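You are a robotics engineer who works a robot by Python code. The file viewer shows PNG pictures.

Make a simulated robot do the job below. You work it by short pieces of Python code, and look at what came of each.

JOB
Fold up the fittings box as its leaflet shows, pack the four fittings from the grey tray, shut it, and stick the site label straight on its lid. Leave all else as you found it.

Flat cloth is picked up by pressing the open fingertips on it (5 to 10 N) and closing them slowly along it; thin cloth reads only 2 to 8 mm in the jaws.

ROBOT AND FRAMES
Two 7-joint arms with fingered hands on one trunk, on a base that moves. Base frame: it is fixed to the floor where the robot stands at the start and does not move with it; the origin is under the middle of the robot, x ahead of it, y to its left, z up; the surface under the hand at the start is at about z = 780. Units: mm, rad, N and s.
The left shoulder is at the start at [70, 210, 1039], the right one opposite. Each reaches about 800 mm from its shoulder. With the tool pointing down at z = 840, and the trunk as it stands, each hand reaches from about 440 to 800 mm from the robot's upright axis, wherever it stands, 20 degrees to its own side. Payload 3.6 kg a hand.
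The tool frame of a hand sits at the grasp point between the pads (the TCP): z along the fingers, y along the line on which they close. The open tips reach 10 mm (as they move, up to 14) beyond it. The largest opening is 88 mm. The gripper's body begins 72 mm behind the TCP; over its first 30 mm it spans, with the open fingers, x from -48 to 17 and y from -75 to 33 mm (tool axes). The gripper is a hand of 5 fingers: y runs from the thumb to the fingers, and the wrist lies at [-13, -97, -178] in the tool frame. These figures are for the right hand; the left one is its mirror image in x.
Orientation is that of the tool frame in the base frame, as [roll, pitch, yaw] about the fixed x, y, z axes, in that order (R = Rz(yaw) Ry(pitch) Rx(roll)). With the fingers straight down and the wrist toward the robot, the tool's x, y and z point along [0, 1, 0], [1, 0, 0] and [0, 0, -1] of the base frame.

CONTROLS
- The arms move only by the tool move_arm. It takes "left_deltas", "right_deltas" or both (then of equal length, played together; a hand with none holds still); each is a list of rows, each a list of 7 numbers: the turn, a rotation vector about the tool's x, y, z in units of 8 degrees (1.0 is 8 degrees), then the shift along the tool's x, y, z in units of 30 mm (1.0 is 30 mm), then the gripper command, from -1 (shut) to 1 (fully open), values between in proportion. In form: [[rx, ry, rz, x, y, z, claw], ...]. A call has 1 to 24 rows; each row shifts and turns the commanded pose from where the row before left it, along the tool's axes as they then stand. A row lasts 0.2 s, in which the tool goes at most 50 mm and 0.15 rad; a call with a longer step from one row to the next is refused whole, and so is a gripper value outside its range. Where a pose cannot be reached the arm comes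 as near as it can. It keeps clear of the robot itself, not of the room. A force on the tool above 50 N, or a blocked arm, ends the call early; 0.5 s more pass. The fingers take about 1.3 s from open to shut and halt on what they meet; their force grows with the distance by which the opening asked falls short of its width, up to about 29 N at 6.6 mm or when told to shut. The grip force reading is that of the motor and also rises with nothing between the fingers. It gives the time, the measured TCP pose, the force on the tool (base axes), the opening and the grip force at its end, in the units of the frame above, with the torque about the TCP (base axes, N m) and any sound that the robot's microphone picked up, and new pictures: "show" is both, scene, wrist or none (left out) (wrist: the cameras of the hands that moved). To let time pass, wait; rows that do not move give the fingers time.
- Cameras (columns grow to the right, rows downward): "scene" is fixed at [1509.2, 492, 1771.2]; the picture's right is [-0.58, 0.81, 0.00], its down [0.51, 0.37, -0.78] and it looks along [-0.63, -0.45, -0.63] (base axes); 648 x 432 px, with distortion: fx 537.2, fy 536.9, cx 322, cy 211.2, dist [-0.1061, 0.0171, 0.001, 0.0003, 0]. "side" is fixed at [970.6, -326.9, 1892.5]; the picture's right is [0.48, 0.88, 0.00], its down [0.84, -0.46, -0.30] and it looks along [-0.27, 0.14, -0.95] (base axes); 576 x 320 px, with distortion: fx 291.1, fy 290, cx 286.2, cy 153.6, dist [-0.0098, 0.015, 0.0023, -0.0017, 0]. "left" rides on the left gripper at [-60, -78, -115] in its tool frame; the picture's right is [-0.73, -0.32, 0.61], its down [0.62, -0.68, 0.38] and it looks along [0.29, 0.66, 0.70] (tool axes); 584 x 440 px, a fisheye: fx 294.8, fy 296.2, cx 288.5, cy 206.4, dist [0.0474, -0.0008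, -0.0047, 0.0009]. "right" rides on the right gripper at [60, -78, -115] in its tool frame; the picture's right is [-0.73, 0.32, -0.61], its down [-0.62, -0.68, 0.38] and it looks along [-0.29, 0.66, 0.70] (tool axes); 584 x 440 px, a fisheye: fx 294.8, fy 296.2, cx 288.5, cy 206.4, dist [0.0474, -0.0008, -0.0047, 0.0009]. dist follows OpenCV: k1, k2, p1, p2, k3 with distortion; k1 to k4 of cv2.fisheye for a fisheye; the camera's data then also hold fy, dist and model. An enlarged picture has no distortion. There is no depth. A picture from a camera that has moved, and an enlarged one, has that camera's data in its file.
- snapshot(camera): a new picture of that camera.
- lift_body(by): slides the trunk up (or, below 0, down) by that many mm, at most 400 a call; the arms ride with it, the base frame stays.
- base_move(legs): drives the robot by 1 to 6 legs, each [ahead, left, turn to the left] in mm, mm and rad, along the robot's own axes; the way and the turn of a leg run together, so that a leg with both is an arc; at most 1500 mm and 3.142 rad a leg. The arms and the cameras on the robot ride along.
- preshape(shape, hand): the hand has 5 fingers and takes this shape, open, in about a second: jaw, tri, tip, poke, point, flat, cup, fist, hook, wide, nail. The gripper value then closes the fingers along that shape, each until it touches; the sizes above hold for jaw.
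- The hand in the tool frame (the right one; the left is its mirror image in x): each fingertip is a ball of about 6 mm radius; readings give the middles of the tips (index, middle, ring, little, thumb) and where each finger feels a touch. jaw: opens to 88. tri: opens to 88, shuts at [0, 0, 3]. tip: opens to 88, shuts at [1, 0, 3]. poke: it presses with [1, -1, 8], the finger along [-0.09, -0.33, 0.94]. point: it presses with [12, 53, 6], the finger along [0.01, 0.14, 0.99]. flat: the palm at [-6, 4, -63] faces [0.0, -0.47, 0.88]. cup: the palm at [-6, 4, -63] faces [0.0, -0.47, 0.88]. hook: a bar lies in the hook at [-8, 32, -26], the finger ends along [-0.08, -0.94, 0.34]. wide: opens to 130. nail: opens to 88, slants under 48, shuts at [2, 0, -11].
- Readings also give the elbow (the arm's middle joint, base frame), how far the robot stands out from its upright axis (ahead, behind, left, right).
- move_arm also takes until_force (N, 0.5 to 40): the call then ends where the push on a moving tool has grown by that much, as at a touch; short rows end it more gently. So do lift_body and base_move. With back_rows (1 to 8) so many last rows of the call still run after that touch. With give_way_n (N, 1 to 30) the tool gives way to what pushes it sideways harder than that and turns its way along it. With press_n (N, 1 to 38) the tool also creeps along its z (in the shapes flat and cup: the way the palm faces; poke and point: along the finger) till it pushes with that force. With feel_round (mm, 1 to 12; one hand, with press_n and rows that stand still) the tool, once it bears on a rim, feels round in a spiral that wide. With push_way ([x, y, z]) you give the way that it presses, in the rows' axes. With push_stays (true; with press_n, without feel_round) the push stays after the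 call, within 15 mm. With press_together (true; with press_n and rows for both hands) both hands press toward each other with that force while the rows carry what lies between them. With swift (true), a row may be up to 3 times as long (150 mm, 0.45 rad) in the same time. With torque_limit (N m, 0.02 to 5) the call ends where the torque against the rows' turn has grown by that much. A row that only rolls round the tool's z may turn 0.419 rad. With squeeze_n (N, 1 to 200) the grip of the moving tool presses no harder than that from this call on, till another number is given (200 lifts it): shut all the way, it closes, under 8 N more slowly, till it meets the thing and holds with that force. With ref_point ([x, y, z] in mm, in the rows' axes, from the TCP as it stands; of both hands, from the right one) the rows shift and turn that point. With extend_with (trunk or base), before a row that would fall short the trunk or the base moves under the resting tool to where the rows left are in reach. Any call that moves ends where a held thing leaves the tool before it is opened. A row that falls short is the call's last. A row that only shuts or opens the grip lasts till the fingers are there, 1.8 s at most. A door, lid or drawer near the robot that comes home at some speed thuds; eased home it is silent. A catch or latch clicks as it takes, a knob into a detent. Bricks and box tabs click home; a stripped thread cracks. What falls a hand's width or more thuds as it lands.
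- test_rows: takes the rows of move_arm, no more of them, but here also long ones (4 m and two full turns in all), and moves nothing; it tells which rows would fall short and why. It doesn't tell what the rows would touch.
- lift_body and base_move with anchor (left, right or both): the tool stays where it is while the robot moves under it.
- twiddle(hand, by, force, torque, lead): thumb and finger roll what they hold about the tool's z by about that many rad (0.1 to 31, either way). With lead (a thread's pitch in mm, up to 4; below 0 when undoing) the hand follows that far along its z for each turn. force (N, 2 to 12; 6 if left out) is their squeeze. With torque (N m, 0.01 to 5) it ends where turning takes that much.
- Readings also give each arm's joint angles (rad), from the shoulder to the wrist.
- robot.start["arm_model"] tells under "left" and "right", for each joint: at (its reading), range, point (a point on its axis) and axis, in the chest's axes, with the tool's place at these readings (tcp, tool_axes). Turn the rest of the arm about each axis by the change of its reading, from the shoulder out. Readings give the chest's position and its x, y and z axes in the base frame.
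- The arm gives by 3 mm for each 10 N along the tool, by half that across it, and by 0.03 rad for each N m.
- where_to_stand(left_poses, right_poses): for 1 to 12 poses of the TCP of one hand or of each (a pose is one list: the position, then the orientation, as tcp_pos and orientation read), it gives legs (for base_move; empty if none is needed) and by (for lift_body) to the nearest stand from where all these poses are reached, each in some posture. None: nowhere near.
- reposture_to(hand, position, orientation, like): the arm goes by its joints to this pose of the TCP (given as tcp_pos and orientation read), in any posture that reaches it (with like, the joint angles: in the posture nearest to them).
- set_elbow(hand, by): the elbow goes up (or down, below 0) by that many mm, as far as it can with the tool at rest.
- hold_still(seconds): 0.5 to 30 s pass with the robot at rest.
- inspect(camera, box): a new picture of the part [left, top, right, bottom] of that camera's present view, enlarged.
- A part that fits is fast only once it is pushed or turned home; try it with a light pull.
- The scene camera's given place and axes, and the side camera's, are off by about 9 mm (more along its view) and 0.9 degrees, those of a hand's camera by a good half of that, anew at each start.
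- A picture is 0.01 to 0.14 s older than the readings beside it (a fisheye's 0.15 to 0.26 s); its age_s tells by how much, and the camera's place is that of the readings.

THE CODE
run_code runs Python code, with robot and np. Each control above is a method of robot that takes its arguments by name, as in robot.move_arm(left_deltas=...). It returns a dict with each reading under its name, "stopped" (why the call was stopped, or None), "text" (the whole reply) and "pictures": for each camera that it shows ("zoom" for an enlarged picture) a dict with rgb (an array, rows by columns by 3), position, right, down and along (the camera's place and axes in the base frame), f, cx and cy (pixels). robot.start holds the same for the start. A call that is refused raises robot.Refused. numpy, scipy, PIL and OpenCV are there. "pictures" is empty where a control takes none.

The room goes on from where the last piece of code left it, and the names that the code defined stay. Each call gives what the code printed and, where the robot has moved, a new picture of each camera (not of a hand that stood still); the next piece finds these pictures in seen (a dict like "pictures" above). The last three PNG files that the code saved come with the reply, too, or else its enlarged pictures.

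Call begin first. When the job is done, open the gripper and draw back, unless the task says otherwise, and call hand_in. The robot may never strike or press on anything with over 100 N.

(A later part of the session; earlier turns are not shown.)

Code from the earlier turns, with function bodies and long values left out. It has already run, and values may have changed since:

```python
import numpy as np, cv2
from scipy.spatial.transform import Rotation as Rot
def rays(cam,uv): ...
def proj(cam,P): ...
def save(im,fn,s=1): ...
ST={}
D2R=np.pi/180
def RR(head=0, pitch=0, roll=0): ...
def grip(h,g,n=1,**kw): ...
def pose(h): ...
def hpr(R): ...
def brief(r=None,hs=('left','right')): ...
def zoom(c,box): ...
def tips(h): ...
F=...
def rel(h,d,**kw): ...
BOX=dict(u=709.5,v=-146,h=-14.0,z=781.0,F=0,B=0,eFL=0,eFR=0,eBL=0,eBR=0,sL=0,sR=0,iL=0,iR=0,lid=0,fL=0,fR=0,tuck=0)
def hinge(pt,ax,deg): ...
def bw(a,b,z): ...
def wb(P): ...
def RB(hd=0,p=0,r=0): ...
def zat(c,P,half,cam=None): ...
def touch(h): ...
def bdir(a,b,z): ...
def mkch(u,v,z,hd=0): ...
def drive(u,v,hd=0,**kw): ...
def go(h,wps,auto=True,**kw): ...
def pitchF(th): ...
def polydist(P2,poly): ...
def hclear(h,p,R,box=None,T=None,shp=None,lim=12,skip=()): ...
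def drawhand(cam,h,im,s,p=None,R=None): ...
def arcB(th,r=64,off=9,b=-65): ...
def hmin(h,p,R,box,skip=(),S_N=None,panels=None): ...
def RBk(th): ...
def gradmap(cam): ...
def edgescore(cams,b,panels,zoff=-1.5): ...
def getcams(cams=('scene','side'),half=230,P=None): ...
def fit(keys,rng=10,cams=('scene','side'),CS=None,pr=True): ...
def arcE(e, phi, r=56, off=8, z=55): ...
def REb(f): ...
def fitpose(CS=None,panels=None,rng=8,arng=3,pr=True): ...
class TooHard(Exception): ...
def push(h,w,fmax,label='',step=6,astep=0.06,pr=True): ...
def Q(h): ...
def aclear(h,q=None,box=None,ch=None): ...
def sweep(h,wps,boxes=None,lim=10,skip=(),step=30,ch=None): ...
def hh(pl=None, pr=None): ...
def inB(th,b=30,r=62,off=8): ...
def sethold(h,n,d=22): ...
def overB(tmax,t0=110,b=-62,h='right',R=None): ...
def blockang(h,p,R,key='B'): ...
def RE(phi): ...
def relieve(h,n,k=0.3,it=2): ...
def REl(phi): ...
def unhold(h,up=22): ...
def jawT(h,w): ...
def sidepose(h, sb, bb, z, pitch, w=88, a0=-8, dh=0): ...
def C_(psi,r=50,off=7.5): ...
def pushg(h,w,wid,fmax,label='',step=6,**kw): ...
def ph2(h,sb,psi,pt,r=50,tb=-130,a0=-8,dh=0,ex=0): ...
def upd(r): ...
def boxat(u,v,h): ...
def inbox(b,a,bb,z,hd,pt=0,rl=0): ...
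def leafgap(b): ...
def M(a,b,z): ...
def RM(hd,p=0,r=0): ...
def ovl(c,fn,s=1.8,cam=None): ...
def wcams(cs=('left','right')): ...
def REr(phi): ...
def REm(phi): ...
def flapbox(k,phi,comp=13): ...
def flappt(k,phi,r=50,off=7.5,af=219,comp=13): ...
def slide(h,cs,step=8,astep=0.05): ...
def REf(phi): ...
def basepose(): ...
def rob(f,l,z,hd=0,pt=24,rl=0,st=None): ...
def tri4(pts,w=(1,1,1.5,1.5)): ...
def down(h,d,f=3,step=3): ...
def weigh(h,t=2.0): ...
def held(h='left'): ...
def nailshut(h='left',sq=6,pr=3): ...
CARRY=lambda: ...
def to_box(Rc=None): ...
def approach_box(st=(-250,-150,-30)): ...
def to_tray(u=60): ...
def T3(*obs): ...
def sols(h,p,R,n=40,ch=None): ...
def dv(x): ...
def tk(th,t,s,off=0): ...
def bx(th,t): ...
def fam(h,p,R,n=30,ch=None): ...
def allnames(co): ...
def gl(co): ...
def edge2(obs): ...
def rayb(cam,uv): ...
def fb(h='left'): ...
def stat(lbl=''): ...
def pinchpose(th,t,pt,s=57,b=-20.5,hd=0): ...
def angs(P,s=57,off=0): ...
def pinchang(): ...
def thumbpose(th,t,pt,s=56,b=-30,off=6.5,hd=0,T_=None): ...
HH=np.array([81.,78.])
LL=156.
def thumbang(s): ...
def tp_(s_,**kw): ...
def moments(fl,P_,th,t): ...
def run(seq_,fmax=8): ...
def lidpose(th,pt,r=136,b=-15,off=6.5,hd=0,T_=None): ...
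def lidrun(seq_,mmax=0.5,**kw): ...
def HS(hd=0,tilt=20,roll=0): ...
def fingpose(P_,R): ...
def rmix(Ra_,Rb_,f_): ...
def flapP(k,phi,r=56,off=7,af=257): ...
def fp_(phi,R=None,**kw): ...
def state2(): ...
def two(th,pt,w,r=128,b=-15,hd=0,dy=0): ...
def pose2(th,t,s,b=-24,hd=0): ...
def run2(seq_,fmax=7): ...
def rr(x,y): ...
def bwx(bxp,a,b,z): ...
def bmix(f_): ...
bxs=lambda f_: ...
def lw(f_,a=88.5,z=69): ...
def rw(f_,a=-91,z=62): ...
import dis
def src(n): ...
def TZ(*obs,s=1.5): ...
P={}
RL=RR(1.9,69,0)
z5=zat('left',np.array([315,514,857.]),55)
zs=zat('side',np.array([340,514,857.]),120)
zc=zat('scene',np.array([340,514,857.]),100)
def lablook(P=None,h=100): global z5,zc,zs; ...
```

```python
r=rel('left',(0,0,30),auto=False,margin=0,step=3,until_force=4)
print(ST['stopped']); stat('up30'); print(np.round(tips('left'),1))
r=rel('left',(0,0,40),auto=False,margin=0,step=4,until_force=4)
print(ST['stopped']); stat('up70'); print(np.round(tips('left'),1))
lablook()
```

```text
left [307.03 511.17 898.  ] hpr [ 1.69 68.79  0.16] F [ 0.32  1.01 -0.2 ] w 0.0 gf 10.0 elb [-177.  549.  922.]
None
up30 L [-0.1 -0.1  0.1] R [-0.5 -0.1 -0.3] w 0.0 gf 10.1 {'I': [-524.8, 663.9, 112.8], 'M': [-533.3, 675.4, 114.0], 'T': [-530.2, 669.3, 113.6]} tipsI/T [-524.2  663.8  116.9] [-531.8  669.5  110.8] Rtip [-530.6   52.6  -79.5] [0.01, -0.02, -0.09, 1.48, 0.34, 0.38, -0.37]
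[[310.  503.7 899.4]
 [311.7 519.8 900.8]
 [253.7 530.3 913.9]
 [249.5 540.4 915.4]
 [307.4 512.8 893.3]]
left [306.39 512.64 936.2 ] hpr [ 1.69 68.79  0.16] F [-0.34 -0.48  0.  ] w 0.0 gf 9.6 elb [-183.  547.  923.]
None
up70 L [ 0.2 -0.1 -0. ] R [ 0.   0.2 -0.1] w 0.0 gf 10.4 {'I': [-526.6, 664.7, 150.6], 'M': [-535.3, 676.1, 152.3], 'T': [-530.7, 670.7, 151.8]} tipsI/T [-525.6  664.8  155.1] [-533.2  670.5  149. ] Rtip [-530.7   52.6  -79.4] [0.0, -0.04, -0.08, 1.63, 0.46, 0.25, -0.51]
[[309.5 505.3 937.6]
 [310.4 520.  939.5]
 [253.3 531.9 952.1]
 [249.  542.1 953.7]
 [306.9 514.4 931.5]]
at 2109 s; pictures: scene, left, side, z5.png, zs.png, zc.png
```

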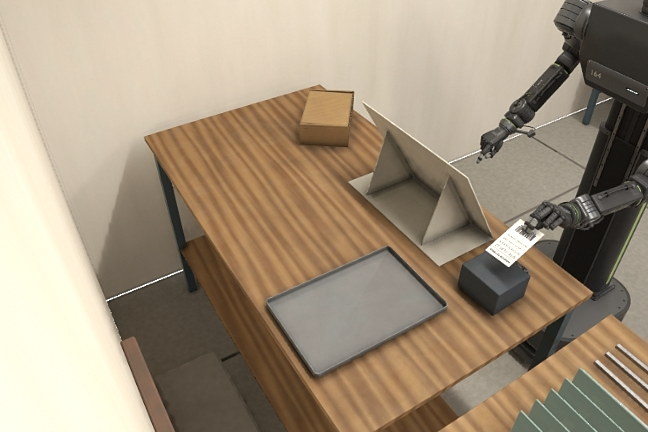

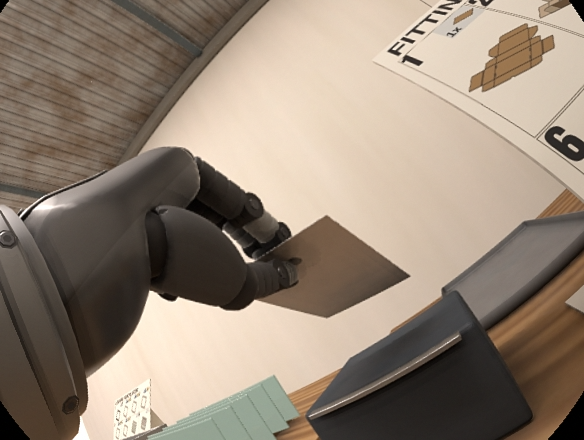

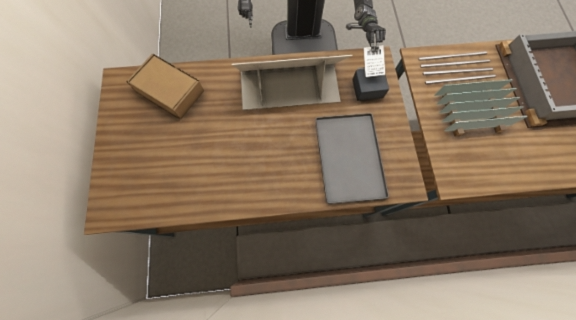

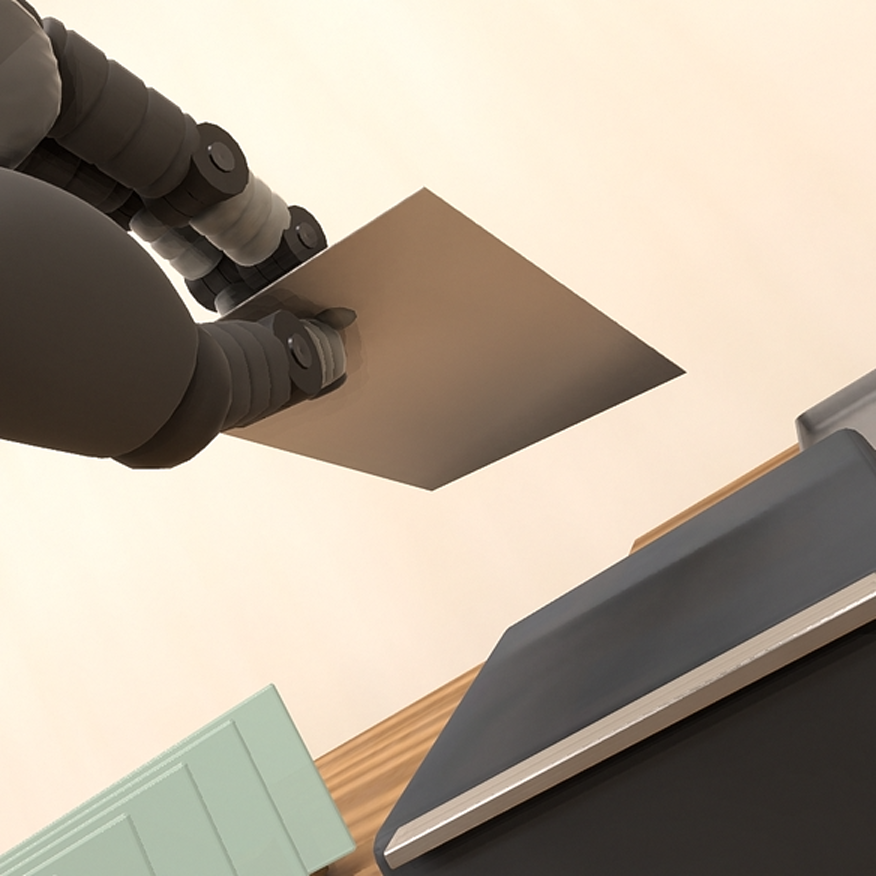

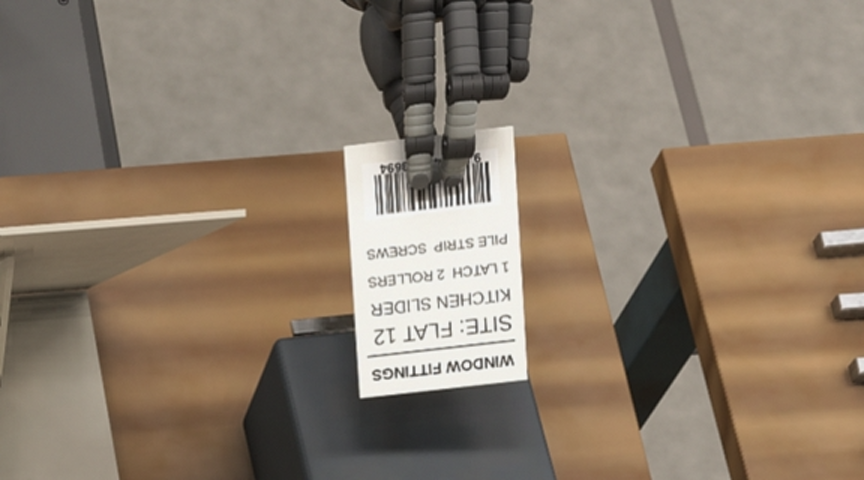

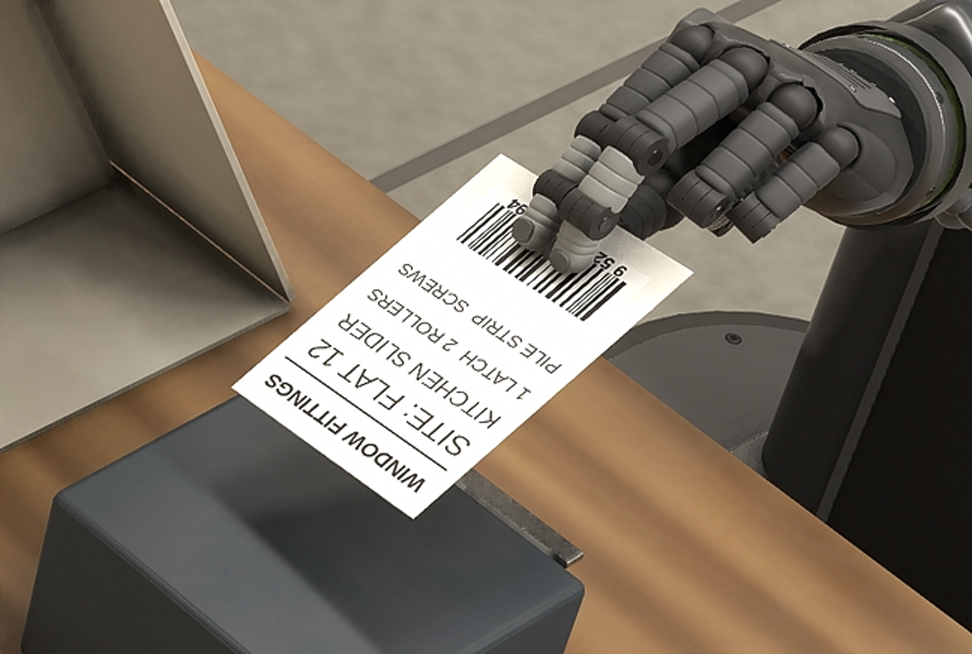

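```python
P={}
for nm,a,b in [('nr',(344,146),(501,154)),('nl',(513,127),(693,272)),('fr',(359,398),(232,387)),('fl',(527,380),(414,518))]:
    P[nm]=TZ((zs,a),(zc,b))[0]; print(nm,P[nm])
p0,Rh=pose('left')
for k in P: print(k,'tool',(Rh.T@(P[k]-[0,0,4]-p0)).round(1))
ax=(P['fr']+P['fl']-P['nr']-P['nl'])/2; wd=(P['nl']+P['fl']-P['nr']-P['fr'])/2
print('len',np.linalg.norm(ax),'wid',np.linalg.norm(wd),'head',np.degrees(np.arctan2(ax[1],ax[0])),'tilt',np.degrees(np.arcsin(ax[2]/np.linalg.norm(ax))),'roll',np.degrees(np.arcsin(wd[2]/np.linalg.norm(wd))))
for k,uv in [('nr',(425,187)),('fr',(686,372)),('fl',(431,490))]:
    print(k,proj(z5,np.array([P[k]-[0,0,4]]))*1.5,uv)
```

```text
nr [295.7  473.62 943.41]
nl [299.66 548.2  953.98]
fr [398.13 475.36 895.93]
fl [401.77 550.33 906.61]
nr tool [-38.8  -1.4 -12.4]
nl tool [ 35.6  10.6 -10.3]
fr tool [-40.4  -8.6 100.3]
fl tool [ 34.4   3.4 102.1]
len 112.74498979116701 wid 75.62062463271997 head 1.0828160653223857 tilt -24.874226268246062 roll 8.072353033590057
nr [[440.09 177.21]] (425, 187)
fr [[691.19 366.44]] (686, 372)
fl [[434.59 481.06]] (431, 490)
at 2109 s; pictures: none, as the robot has not moved
```

```python
X=ax/np.linalg.norm(ax); Y=wd-X*(wd@X); Y/=np.linalg.norm(Y); Zl=np.cross(X,Y)
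LR=Rh.T@np.stack([X,Y,Zl],1); LC=Rh.T@(np.mean([P[k] for k in P],0)-[0,0,4]-p0)
print(LR.round(3),LC.round(1))
print(ST['trunk travel left (down, up)'],ST['stands out'])
z5_0=z5
drive(-465,347,0)
brief(); print(touch('left'))
```

```text
[[-0.01  0.99 -0.16]
 [-0.06  0.16  0.98]
 [ 1.    0.02  0.06]] [-2.3  1.  44.9]
[-765.0, 175.0] [605.0, 267.0, 267.0, 389.0]
base T [-469.79  345.95] hd -0.6 None {'leaf': 199, 'wall': 1153, 'table': 205} {'leaf': 537, 'wall': 677, 'table': 525} 698
left [127.15 508.76 937.  ] hpr [ 1.69 68.96  0.16] F [-0.64  0.7   0.  ] w 0.0 gf 10.4 elb [-367.  541.  921.]
right [-297.8     9.47  691.5 ] hpr [-5.55 11.78 -0.  ] F [ 1.16 -0.15 -0.1 ] w 80.6 gf 0.1 elb [-633.   32. 1055.]
{'I': [-667.2, 553.6, 150.9], 'M': [-677.2, 565.3, 153.8], 'T': [-672.2, 558.3, 153.4]}
at 2112 s; pictures: scene, right, left, side
```

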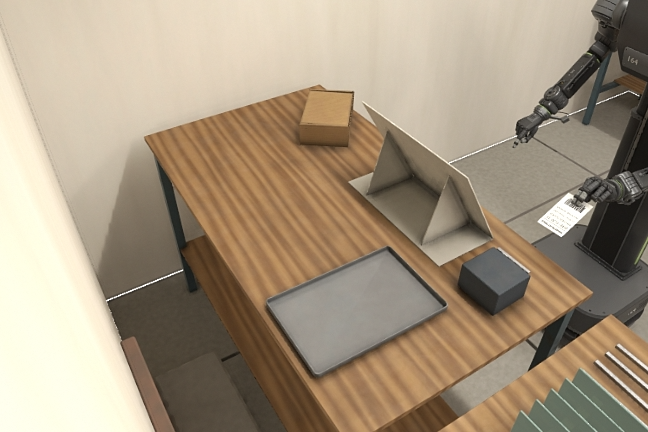

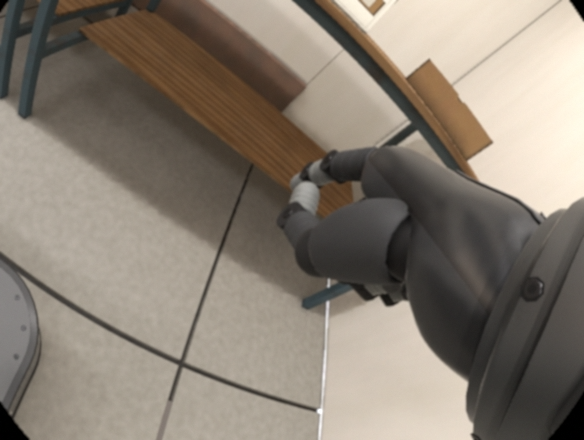

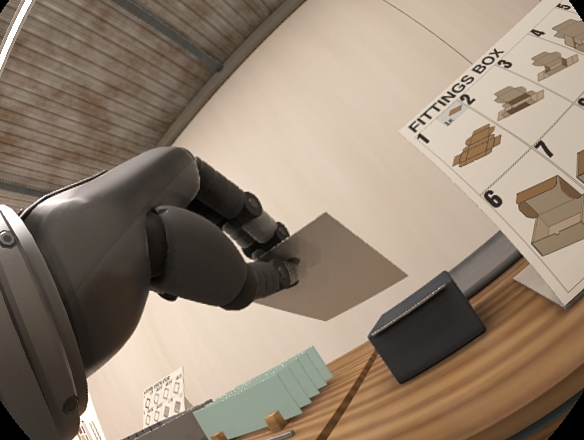

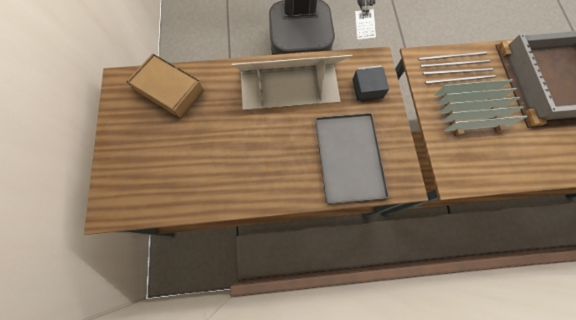

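```python
def labz(fn='z5.png'):
    P=pose('left')[0]+pose('left')[1][:,2]*35
    z=zat('left',P,75); save(z['rgb'],fn,1.5); return z
def tipt(h='left'):
    p0,Rh=pose(h); return ((np.array(tips(h))-p0)@Rh).round(1)[[0,1,4]]
za=labz('za.png'); print(tipt())
stat('a')
upd(robot.hold_still(seconds=3)); zb=labz('zb.png'); print(tipt())
```

```text
[[-6.7  3.1  2.8]
 [ 6.7  4.   1.8]
 [ 0.6 -5.1  1.4]]
a L [-0.2  0.3 -0.2] R [-0.4 -0.1 -0.4] w 0.0 gf 10.1 {'I': [-667.0, 553.6, 151.6], 'M': [-676.6, 565.1, 154.1], 'T': [-672.7, 558.7, 153.1]} tipsI/T [-665.3  553.2  155.9] [-674.2  557.8  149.4] Rtip [-673.7  -60.1  -80.7] [-0.0, -0.04, -0.08, 1.63, 0.46, 0.25, -0.51]
[[-8.5  2.4  2.9]
 [ 6.7  4.   1.8]
 [ 0.6 -5.1  1.4]]
at 2115 s; pictures: scene, side, za.png, zb.png
```

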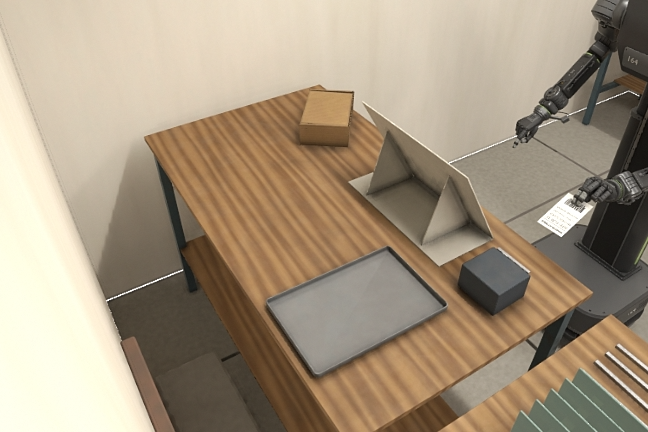

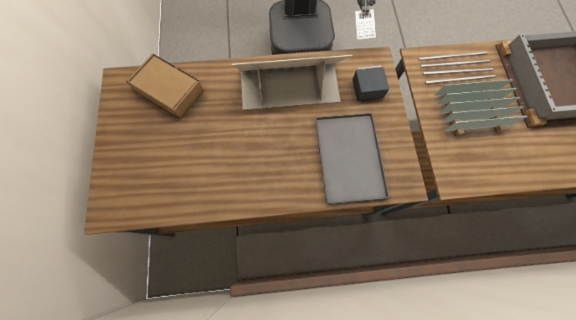

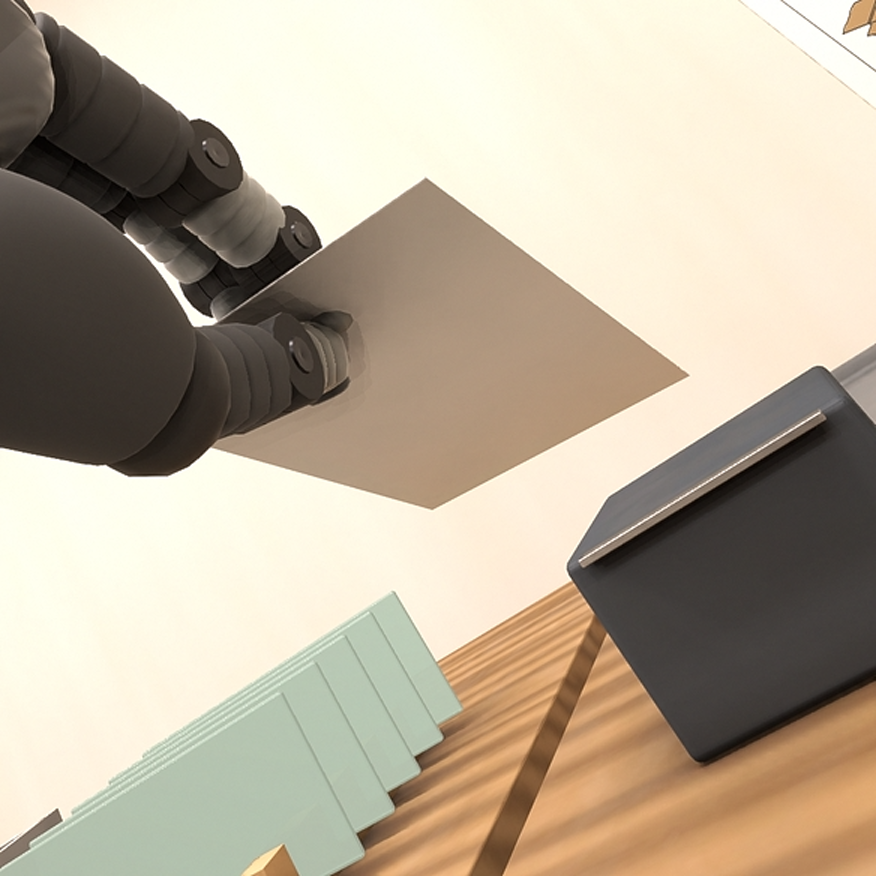

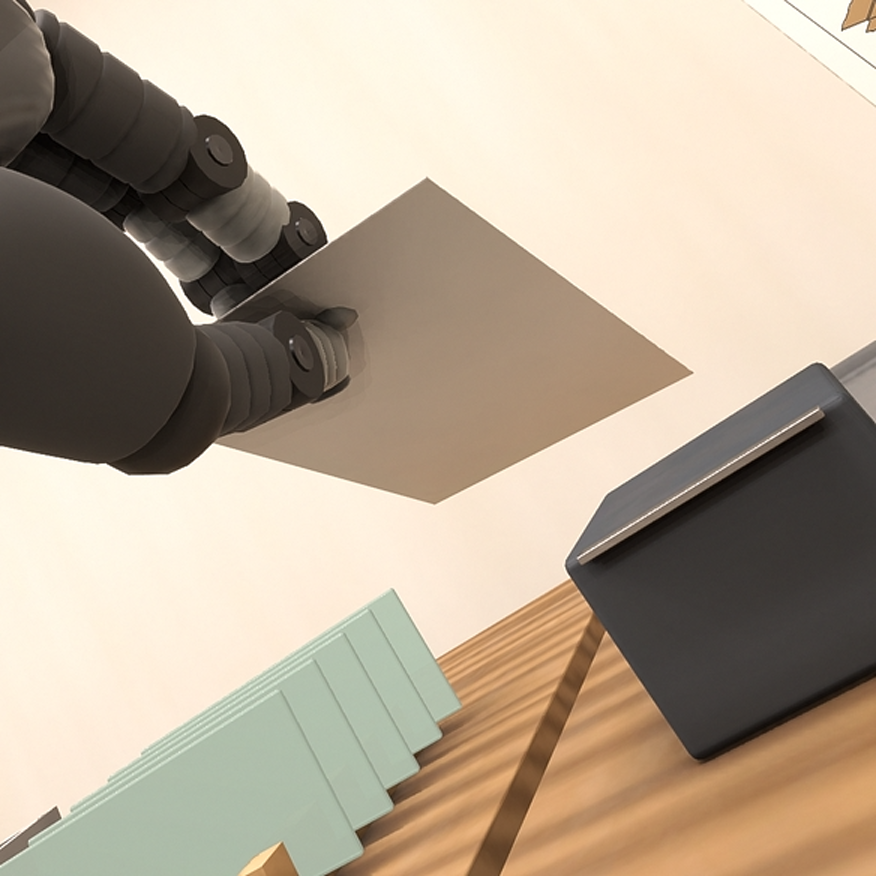

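```python
drive(-465,-140,0)
brief(); print(touch('left'),tipt())
ch=mkch(-250,-150,ST['chest position'][2],-30)
def handfor(tilt,hd=0):
    # hand orientation for which the free label has this tilt, heading hd (box frame) and no roll
    Rl=Rot.from_euler('ZY',[(BOX['h']+hd)*D2R,tilt*D2R]).as_matrix()
    return Rl@LR.T
print(BOX)
for t in (25,38):
    print(t,hpr(handfor(t)))
    fam('left',bw(-47,-20,105),handfor(t),ch=ch)
```

```text
base T [-465.06 -139.23] hd -0.8 None {'leaf': 164, 'wall': 661, 'table': 201} {'leaf': 693, 'wall': 191, 'table': 525} 214
left [129.16  16.6  937.4 ] hpr [ 1.44 68.96 -0.  ] F [0.18 0.08 0.5 ] w 0.0 gf 10.1 elb [-362.   51.  924.]
right [-299.14 -479.79  692.4 ] hpr [-6.03 11.78  0.12] F [-0.36  0.82  0.  ] w 80.6 gf 0.0 elb [-633. -455. 1057.]
{'I': [-369.3, 161.4, 152.0], 'M': [-378.6, 173.3, 154.2], 'T': [-374.1, 167.7, 153.2]} [[-8.5  2.4  2.9]
 [ 6.7  4.   1.8]
 [ 0.6 -5.1  1.4]]
{'u': np.float64(328.6184051711132), 'v': np.float64(-341.9581476133014), 'h': np.float64(-37.03645003143612), 'z': 782.5, 'F': 87.62514292217291, 'B': 88.6873934317502, 'eFL': 90, 'eFR': 90, 'eBL': 90, 'eBR': 90, 'sL': 90.38674986616824, 'sR': 89.78512275323668, 'iL': 180, 'iR': 180, 'lid': 92.8126065682498, 'fL': 98, 'fR': 91, 'tuck': 88}
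25 [-13.    66.89 -21.  ]
    [-0.    0.21 -0.52  1.55 -2.05 -0.63  2.34] {'leaf': 182, 'wall': 376, 'table': 49} [-37.  28. 925.]
    [-0.11 -0.4   0.16  1.55  2.44 -0.48 -2.67] {'leaf': 189, 'wall': 376, 'table': 49} [-143. -100.  943.]
    [-0.11 -0.4   0.16  1.55 -0.7   0.48  0.47] {'leaf': 188, 'wall': 376, 'table': 49} [-143. -100.  943.]
    [ 0.17  0.41 -0.86  1.55 -1.69 -0.89  2.22] {'leaf': 167, 'wall': 376, 'table': 49} [ 28.  53. 946.]
    [ 0.42  0.54 -1.24  1.55  1.71  1.16 -0.92] {'leaf': 153, 'wall': 376, 'table': 49} [ 89.  53. 978.]
    [ 0.69  0.57 -1.63  1.55  1.93  1.39 -0.86] {'leaf': 144, 'wall': 376, 'table': 49} [ 137.   34. 1016.]
    [ 0.7   0.57 -1.65  1.55 -1.21 -1.4   2.29] {'leaf': 143, 'wall': 376, 'table': 49} [ 139.   33. 1017.]
38 [-21.    54.65 -11.89]
    [-0.07  0.12 -0.38  1.73  1.68  0.39 -1.5 ] {'leaf': 201, 'wall': 376, 'table': 82} [-65.  18. 921.]
    [-0.15 -0.2  -0.08  1.73  1.15  0.04 -1.25] {'leaf': 204, 'wall': 376, 'table': 82} [-128.  -50.  927.]
    [-0.15 -0.21 -0.08  1.73 -2.14 -0.03  2.04] {'leaf': 204, 'wall': 376, 'table': 82} [-130.  -53.  928.]
    [-0.15 -0.25 -0.04  1.73 -0.57  0.02  0.44] {'leaf': 204, 'wall': 376, 'table': 82} [-135.  -61.  930.]
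    [ 0.08  0.37 -0.68  1.73 -1.31 -0.69  1.76] {'leaf': 186, 'wall': 376, 'table': 82} [  4.  56. 938.]
    [ 0.15  0.44 -0.8   1.73  1.88  0.78 -1.34] {'leaf': 180, 'wall': 376, 'table': 82} [ 28.  63. 948.]
    [ 0.49  0.61 -1.27  1.73 -1.07 -1.11  1.97] {'leaf': 159, 'wall': 376, 'table': 82} [109.  65. 997.]
    [ 0.59  0.63 -1.41  1.73  2.12  1.18 -1.13] {'leaf': 155, 'wall': 376, 'table': 82} [ 126.   60. 1011.]
    [ 0.88  0.62 -1.79  1.73  2.28  1.38 -0.97] {'leaf': 148, 'wall': 376, 'table': 82} [ 169.   33. 1054.]
at 2118 s; pictures: scene, right, left, side
```

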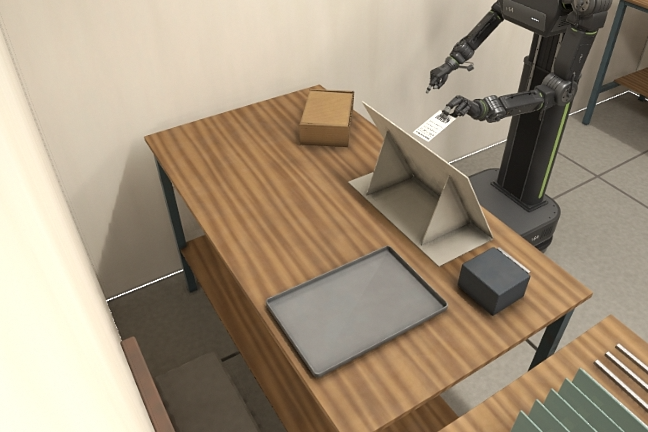

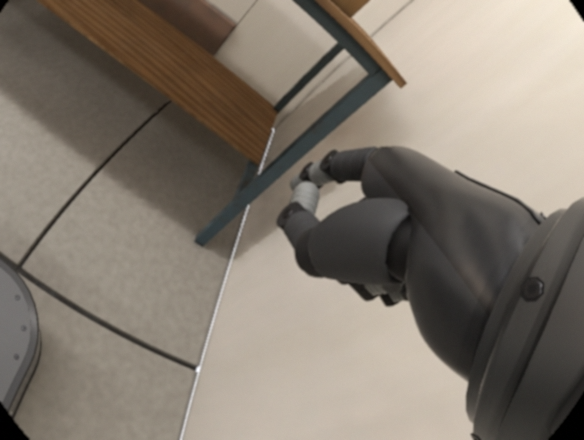

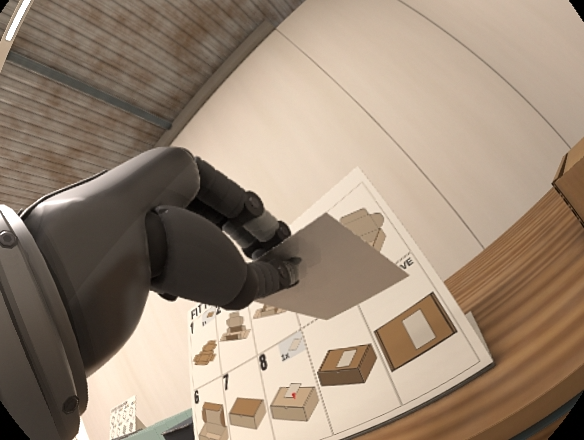

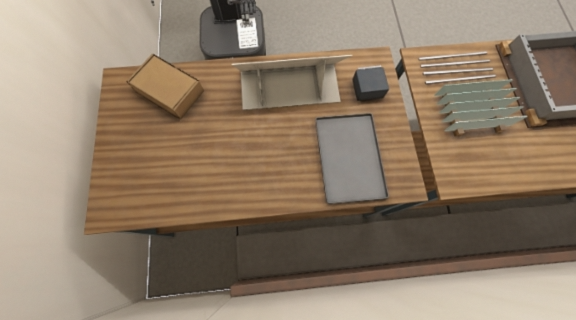

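```python
zl=zoom('left',[255,270,475,436]); save(zl['rgb'],'zl.png',2)
zl2=zoom('left',[365,280,470,380]); save(zl2['rgb'],'zl2.png',2)
```

```text
at 2118 s; pictures: zl.png, zl2.png
```

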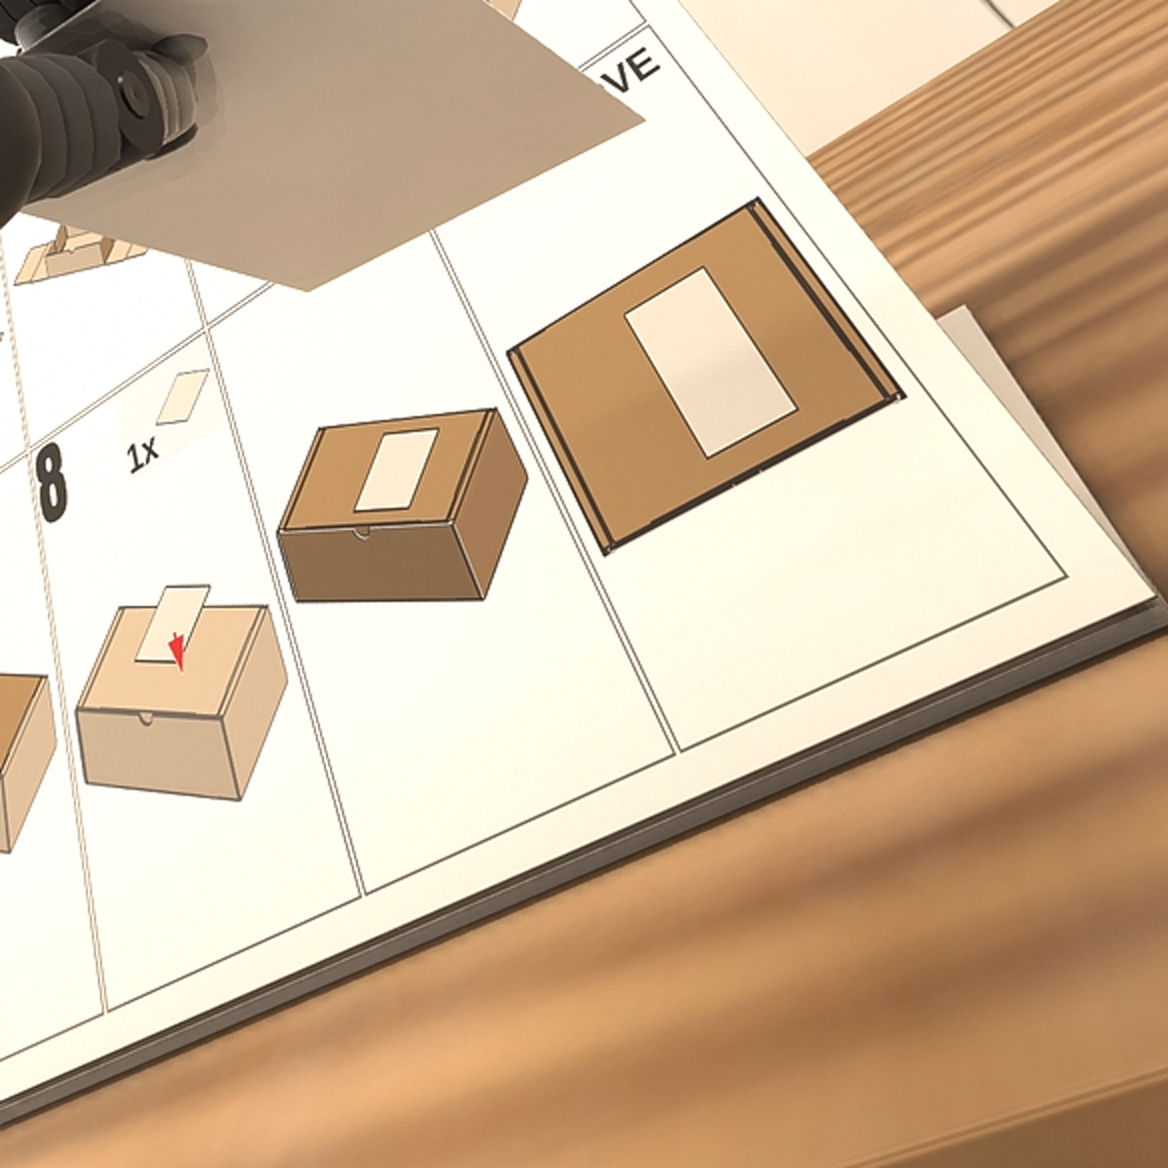

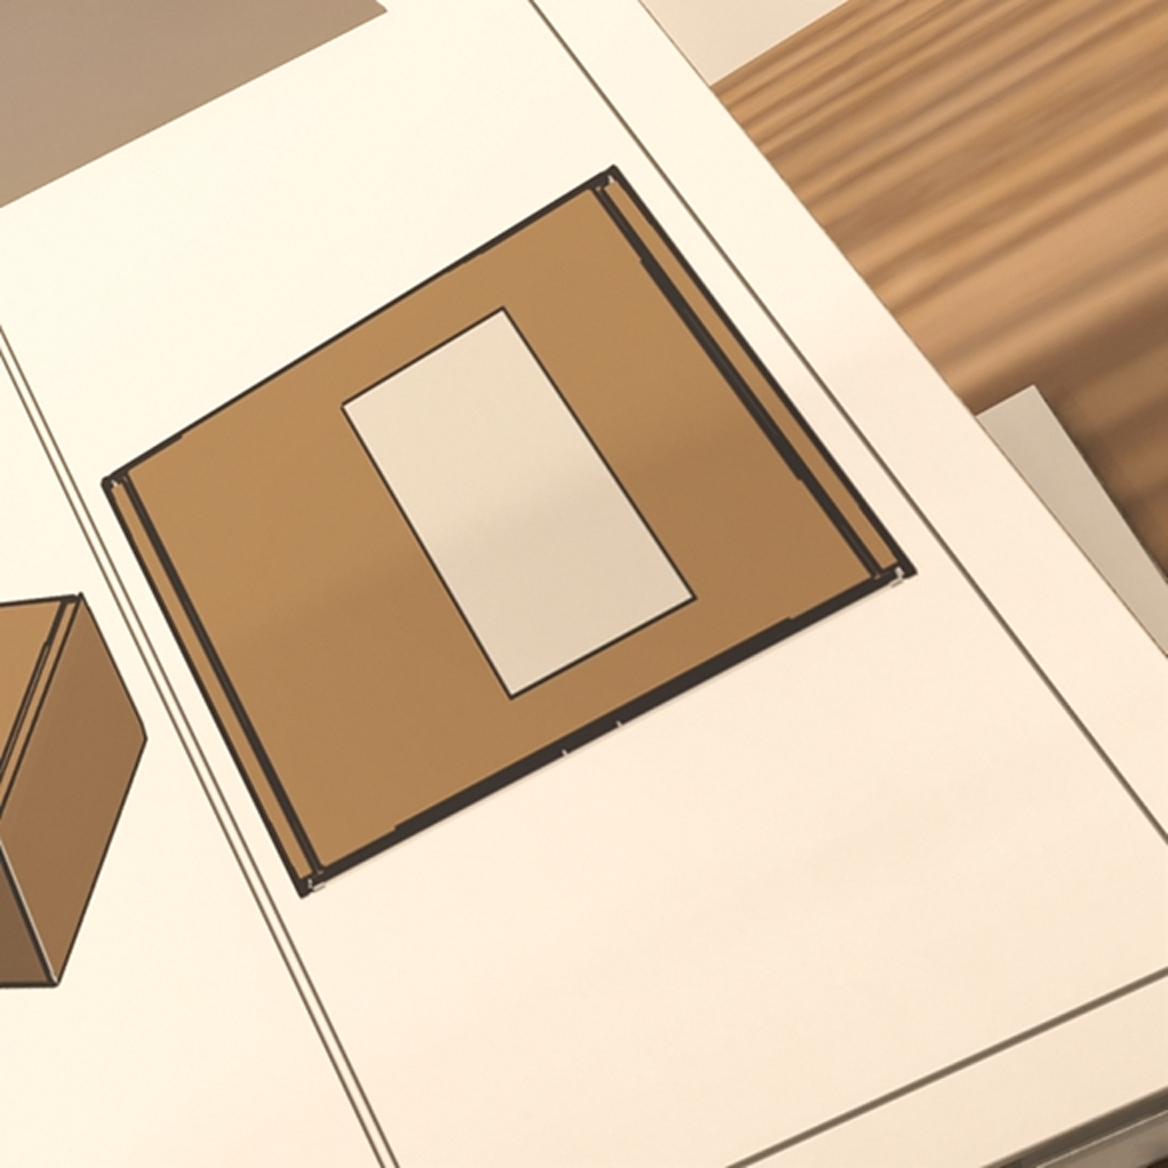

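```python
Hm=cv2.getPerspectiveTransform(np.float32([[103,483],[615,166],[916,572],[302,896]]),np.float32([[1,1],[1,-1],[-1,-1],[-1,1]]))
print(cv2.perspectiveTransform(np.float32([[[343,406],[503,309],[695,598],[512,697]]]),Hm)[0])
print(LL,HH,F)
drive(-465,-140,-30)
brief(); print(touch('left'),tipt())
```

```text
[[ 0.71  0.14]
 [ 0.71 -0.46]
 [-0.71 -0.46]
 [-0.71  0.14]]
156.0 [81. 78.] [(786.875, -35.625), (706.25, -15.625), (731.25, -263.75), (650.0, -243.75), (571.25, -101.25), (668.75, -0.625), (826.875, -40.0), (766.875, -276.875), (608.125, -239.375), (856.875, 120.625), (715.625, 153.125), (628.125, 83.75), (720.0, -432.5), (1036.25, -30.625), (948.125, -381.875), (902.5, -65.0), (845.0, -290.0), (1045.0, -110.0), (993.125, -321.25), (843.125, 28.75), (752.5, -350.625), (588.75, -307.5), (687.5, 74.375), (805.625, -361.875), (535.625, -295.625), (535.625, -220.625), (593.75, 12.5), (899.375, 16.875)]
base T [-465.31 -141.63] hd -30.4 None {'leaf': 293, 'wall': 412, 'table': 185} {'leaf': 856, 'wall': 185, 'table': 704} 209
left [ 128.14 -295.3   936.8 ] hpr [-28.05  68.9    0.16] F [0.18 0.84 0.2 ] w 0.0 gf 9.4 elb [-283.  -23.  920.]
right [-485.96 -521.25  692.5 ] hpr [-35.2   11.72   0.12] F [-0.41 -0.07 -0.5 ] w 80.6 gf 0.0 elb [-768. -335. 1056.]
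Traceback (most recent call last):
  File "code319", line 5, in <module>
    brief(); print(touch('left'),tipt())
                   ~~~~~^^^^^^^^
  File "code36", line 12, in touch
    return {n:wb(p+R@np.array(x)).round(1).tolist() for n,x in zip('IMRLT',t) if x is not None} if t else {}
              ~~^^^^^^^^^^^^^^^^^
TypeError: 'numpy.ndarray' object is not callable
at 2120 s; pictures: scene, right, left, side
```

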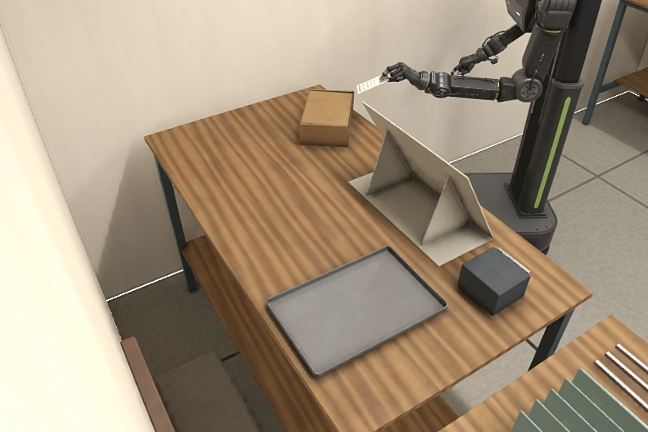

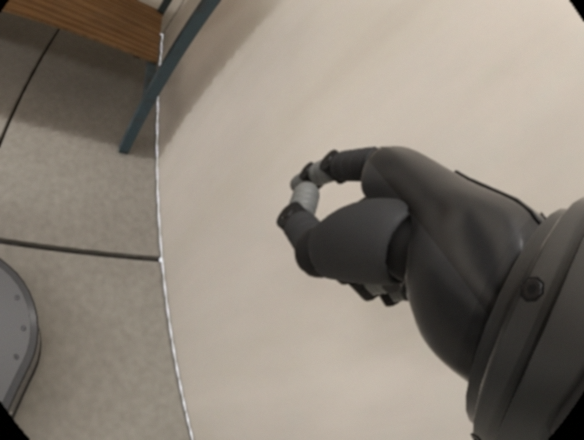

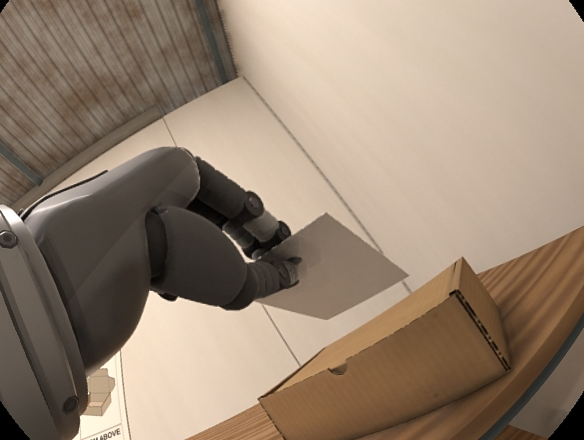

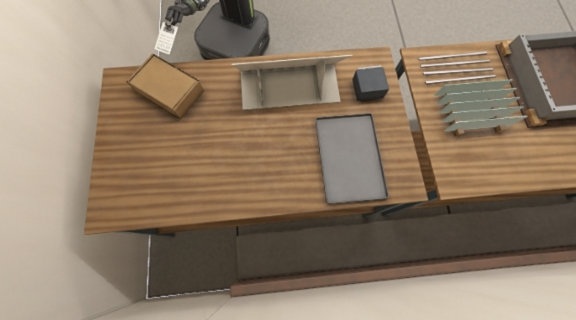

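```python
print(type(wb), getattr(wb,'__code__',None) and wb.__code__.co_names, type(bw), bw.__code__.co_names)
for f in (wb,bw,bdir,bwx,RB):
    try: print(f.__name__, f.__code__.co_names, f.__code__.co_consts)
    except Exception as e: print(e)
import types
users=[k for k,f in globals().items() if isinstance(f,types.FunctionType) and 'Hm' in f.__code__.co_names]
print(users)
```

```text
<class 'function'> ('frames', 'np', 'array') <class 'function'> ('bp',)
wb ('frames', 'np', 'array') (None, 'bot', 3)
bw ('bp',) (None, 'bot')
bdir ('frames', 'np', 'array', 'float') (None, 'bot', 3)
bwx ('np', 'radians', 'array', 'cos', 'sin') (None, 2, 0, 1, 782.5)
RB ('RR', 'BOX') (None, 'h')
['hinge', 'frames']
at 2120 s; pictures: none, as the robot has not moved
```

```python
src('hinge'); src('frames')
import linecache
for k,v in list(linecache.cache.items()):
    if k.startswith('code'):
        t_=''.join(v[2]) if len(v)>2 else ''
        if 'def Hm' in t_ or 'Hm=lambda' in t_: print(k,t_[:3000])
dis.dis(hinge)
```

```text
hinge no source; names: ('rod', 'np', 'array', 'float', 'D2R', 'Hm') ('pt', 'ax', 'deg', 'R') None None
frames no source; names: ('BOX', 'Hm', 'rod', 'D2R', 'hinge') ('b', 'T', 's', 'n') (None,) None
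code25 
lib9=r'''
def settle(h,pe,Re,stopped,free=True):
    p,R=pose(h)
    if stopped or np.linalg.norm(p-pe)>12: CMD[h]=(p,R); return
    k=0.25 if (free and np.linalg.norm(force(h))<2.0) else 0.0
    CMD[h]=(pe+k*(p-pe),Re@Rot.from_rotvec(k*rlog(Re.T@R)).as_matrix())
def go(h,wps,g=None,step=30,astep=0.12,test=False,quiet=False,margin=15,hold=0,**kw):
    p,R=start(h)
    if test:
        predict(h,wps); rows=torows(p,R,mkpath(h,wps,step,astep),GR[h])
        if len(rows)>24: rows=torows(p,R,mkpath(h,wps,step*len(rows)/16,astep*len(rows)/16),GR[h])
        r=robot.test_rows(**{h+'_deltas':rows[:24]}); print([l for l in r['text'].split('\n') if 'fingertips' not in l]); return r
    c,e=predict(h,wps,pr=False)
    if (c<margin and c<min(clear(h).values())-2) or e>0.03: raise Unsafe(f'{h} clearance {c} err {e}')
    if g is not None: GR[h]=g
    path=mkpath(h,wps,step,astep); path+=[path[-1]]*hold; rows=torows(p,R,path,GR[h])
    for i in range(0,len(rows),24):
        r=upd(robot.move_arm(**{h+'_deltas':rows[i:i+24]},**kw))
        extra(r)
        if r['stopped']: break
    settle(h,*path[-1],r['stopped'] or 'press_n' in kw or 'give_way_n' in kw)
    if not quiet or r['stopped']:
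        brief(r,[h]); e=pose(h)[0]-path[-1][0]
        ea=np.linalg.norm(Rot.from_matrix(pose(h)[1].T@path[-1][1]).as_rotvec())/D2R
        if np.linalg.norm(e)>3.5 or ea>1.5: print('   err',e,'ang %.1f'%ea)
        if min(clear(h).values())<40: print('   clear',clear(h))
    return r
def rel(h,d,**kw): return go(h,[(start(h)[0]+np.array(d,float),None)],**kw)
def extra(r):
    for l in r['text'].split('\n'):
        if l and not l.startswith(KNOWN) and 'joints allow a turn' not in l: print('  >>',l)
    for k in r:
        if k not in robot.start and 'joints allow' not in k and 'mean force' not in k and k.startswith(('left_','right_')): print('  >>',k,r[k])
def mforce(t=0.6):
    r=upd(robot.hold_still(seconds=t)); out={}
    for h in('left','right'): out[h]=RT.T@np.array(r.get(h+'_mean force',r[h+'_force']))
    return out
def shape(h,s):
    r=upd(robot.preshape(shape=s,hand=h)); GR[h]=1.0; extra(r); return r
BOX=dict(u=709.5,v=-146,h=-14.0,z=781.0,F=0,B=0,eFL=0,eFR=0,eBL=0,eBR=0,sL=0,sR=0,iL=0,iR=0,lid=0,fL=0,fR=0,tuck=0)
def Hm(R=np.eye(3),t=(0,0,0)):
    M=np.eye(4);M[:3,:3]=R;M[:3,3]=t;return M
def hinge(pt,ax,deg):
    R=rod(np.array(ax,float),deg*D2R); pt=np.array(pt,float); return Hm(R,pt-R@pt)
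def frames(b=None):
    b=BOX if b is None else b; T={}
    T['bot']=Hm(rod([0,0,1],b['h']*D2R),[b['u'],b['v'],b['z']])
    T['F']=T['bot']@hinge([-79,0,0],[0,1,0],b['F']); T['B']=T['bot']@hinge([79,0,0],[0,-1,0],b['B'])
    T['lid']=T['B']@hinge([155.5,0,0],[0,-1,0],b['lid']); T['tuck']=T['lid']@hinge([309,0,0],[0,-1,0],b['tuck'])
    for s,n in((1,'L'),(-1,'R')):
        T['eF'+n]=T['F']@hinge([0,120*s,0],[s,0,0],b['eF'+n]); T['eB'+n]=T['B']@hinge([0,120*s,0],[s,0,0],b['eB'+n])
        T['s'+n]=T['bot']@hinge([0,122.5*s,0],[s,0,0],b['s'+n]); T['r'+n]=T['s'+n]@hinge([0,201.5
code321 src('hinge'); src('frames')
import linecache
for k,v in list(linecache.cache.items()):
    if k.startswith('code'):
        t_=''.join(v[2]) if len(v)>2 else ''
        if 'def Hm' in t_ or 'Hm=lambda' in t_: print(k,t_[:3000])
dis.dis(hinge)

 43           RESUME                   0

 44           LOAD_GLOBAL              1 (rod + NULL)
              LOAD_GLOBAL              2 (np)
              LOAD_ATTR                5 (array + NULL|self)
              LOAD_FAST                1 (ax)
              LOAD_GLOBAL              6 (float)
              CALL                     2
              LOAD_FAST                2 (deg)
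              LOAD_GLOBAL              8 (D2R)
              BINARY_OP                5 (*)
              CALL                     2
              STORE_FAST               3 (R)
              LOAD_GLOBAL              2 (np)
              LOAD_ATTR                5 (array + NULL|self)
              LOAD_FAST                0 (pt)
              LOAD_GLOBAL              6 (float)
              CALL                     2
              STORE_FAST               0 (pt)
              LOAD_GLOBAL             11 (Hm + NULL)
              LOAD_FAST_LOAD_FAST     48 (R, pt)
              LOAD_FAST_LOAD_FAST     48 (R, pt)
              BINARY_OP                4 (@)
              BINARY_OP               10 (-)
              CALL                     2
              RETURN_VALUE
at 2120 s; pictures: none, as the robot has not moved
```

```python
def Hm(R=np.eye(3),t=(0,0,0)):
    M=np.eye(4);M[:3,:3]=R;M[:3,3]=t;return M
print(touch('left'),tipt())
CS=getcams(); fitpose(CS)
print(BOX['u'],BOX['v'],BOX['h'])
zq=labz('za.png')
p0,Rh=pose('left')
for x0 in (0,-10):
    out=[]
    for uv in [(350,350),(345,385),(300,408),(235,435),(185,465),(150,476),(110,465),(50,460),(0,450)]:
        d=Rh.T@rays(zq,np.array([[uv[0]/1.5,uv[1]/1.5]]))[0]; C=Rh.T@(zq['position']-p0)
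        q_=C+d*(x0-C[0])/d[0]; out.append(q_[1:].round(0).tolist())
    print(x0,out)
```

```text
{'I': [-184.7, -90.0, 151.1], 'M': [-186.9, -75.2, 154.0], 'T': [-186.7, -83.7, 153.1]} [[-8.5  2.4  2.9]
 [ 6.7  4.   1.8]
 [ 0.6 -5.1  1.4]]
pose [ 326.95 -340.8   -37.32] [np.float64(65.0), np.float64(62.6), np.float64(65.2)]
326.9540657437926 -340.7989615319457 -37.318372600380954
0 [[1.0, 15.0], [-9.0, 7.0], [-17.0, -9.0], [-24.0, -27.0], [-30.0, -39.0], [-32.0, -45.0], [-32.0, -51.0], [-32.0, -58.0], [-32.0, -64.0]]
-10 [[-12.0, -6.0], [-19.0, -12.0], [-26.0, -26.0], [-33.0, -41.0], [-38.0, -51.0], [-39.0, -56.0], [-39.0, -61.0], [-39.0, -67.0], [-39.0, -72.0]]
at 2120 s; pictures: za.png
```

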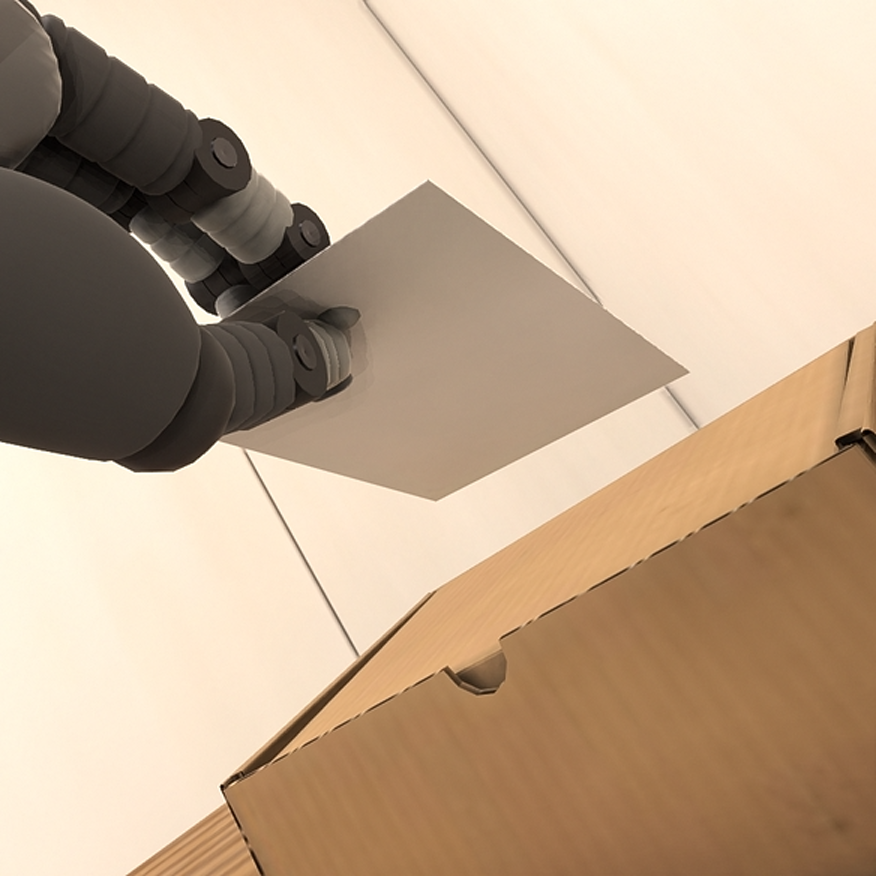

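```python
drive(-345,-146,-30.4)
brief(None,['left']); print(touch('left'),tipt())
drive(-255,-150,-30.4,anchor='left')
brief(); print(touch('left'),tipt(),ST['left_joint angles'])
```

```text
base T [-349.14 -148.28] hd -30.1 None {'leaf': 217, 'wall': 406, 'table': 110} {'leaf': 753, 'wall': 179, 'table': 586} 204
left [ 245.66 -301.03  936.6 ] hpr [-28.22  68.9    0.16] F [ 0.36 -0.82  0.5 ] w 0.0 gf 10.0 elb [-163.  -27.  921.]
{'I': [-85.2, -23.5, 150.4], 'M': [-87.9, -10.0, 152.8], 'T': [-87.6, -16.9, 152.9]} [[-8.5  2.4  2.9]
 [ 6.7  4.   1.8]
 [ 0.6 -5.1  1.4]]
base T [-254.76 -148.73] hd -30.3 None {'leaf': 216, 'wall': 406, 'table': 110} {'leaf': 674, 'wall': 177, 'table': 491} 202
left [ 245.91 -301.35  937.9 ] hpr [-28.1   68.9    0.16] F [-0.45  0.02  0.2 ] w 0.0 gf 10.3 elb [-158.  -16.  930.]
right [-275.22 -525.54  691.2 ] hpr [-35.34  11.89   0.23] F [-0.29 -0.34 -0.1 ] w 80.6 gf 0.0 elb [-554. -339. 1055.]
{'I': [-85.4, -24.8, 152.7], 'M': [-88.2, -9.5, 154.8], 'T': [-87.2, -17.4, 153.6]} [[-6.6  2.3  3.3]
 [ 6.7  4.   1.8]
 [ 0.6 -5.1  1.4]] [-0.265, -0.134, -0.159, 1.852, 0.387, 0.284, -0.583]
at 2125 s; pictures: scene, right, left, side
```

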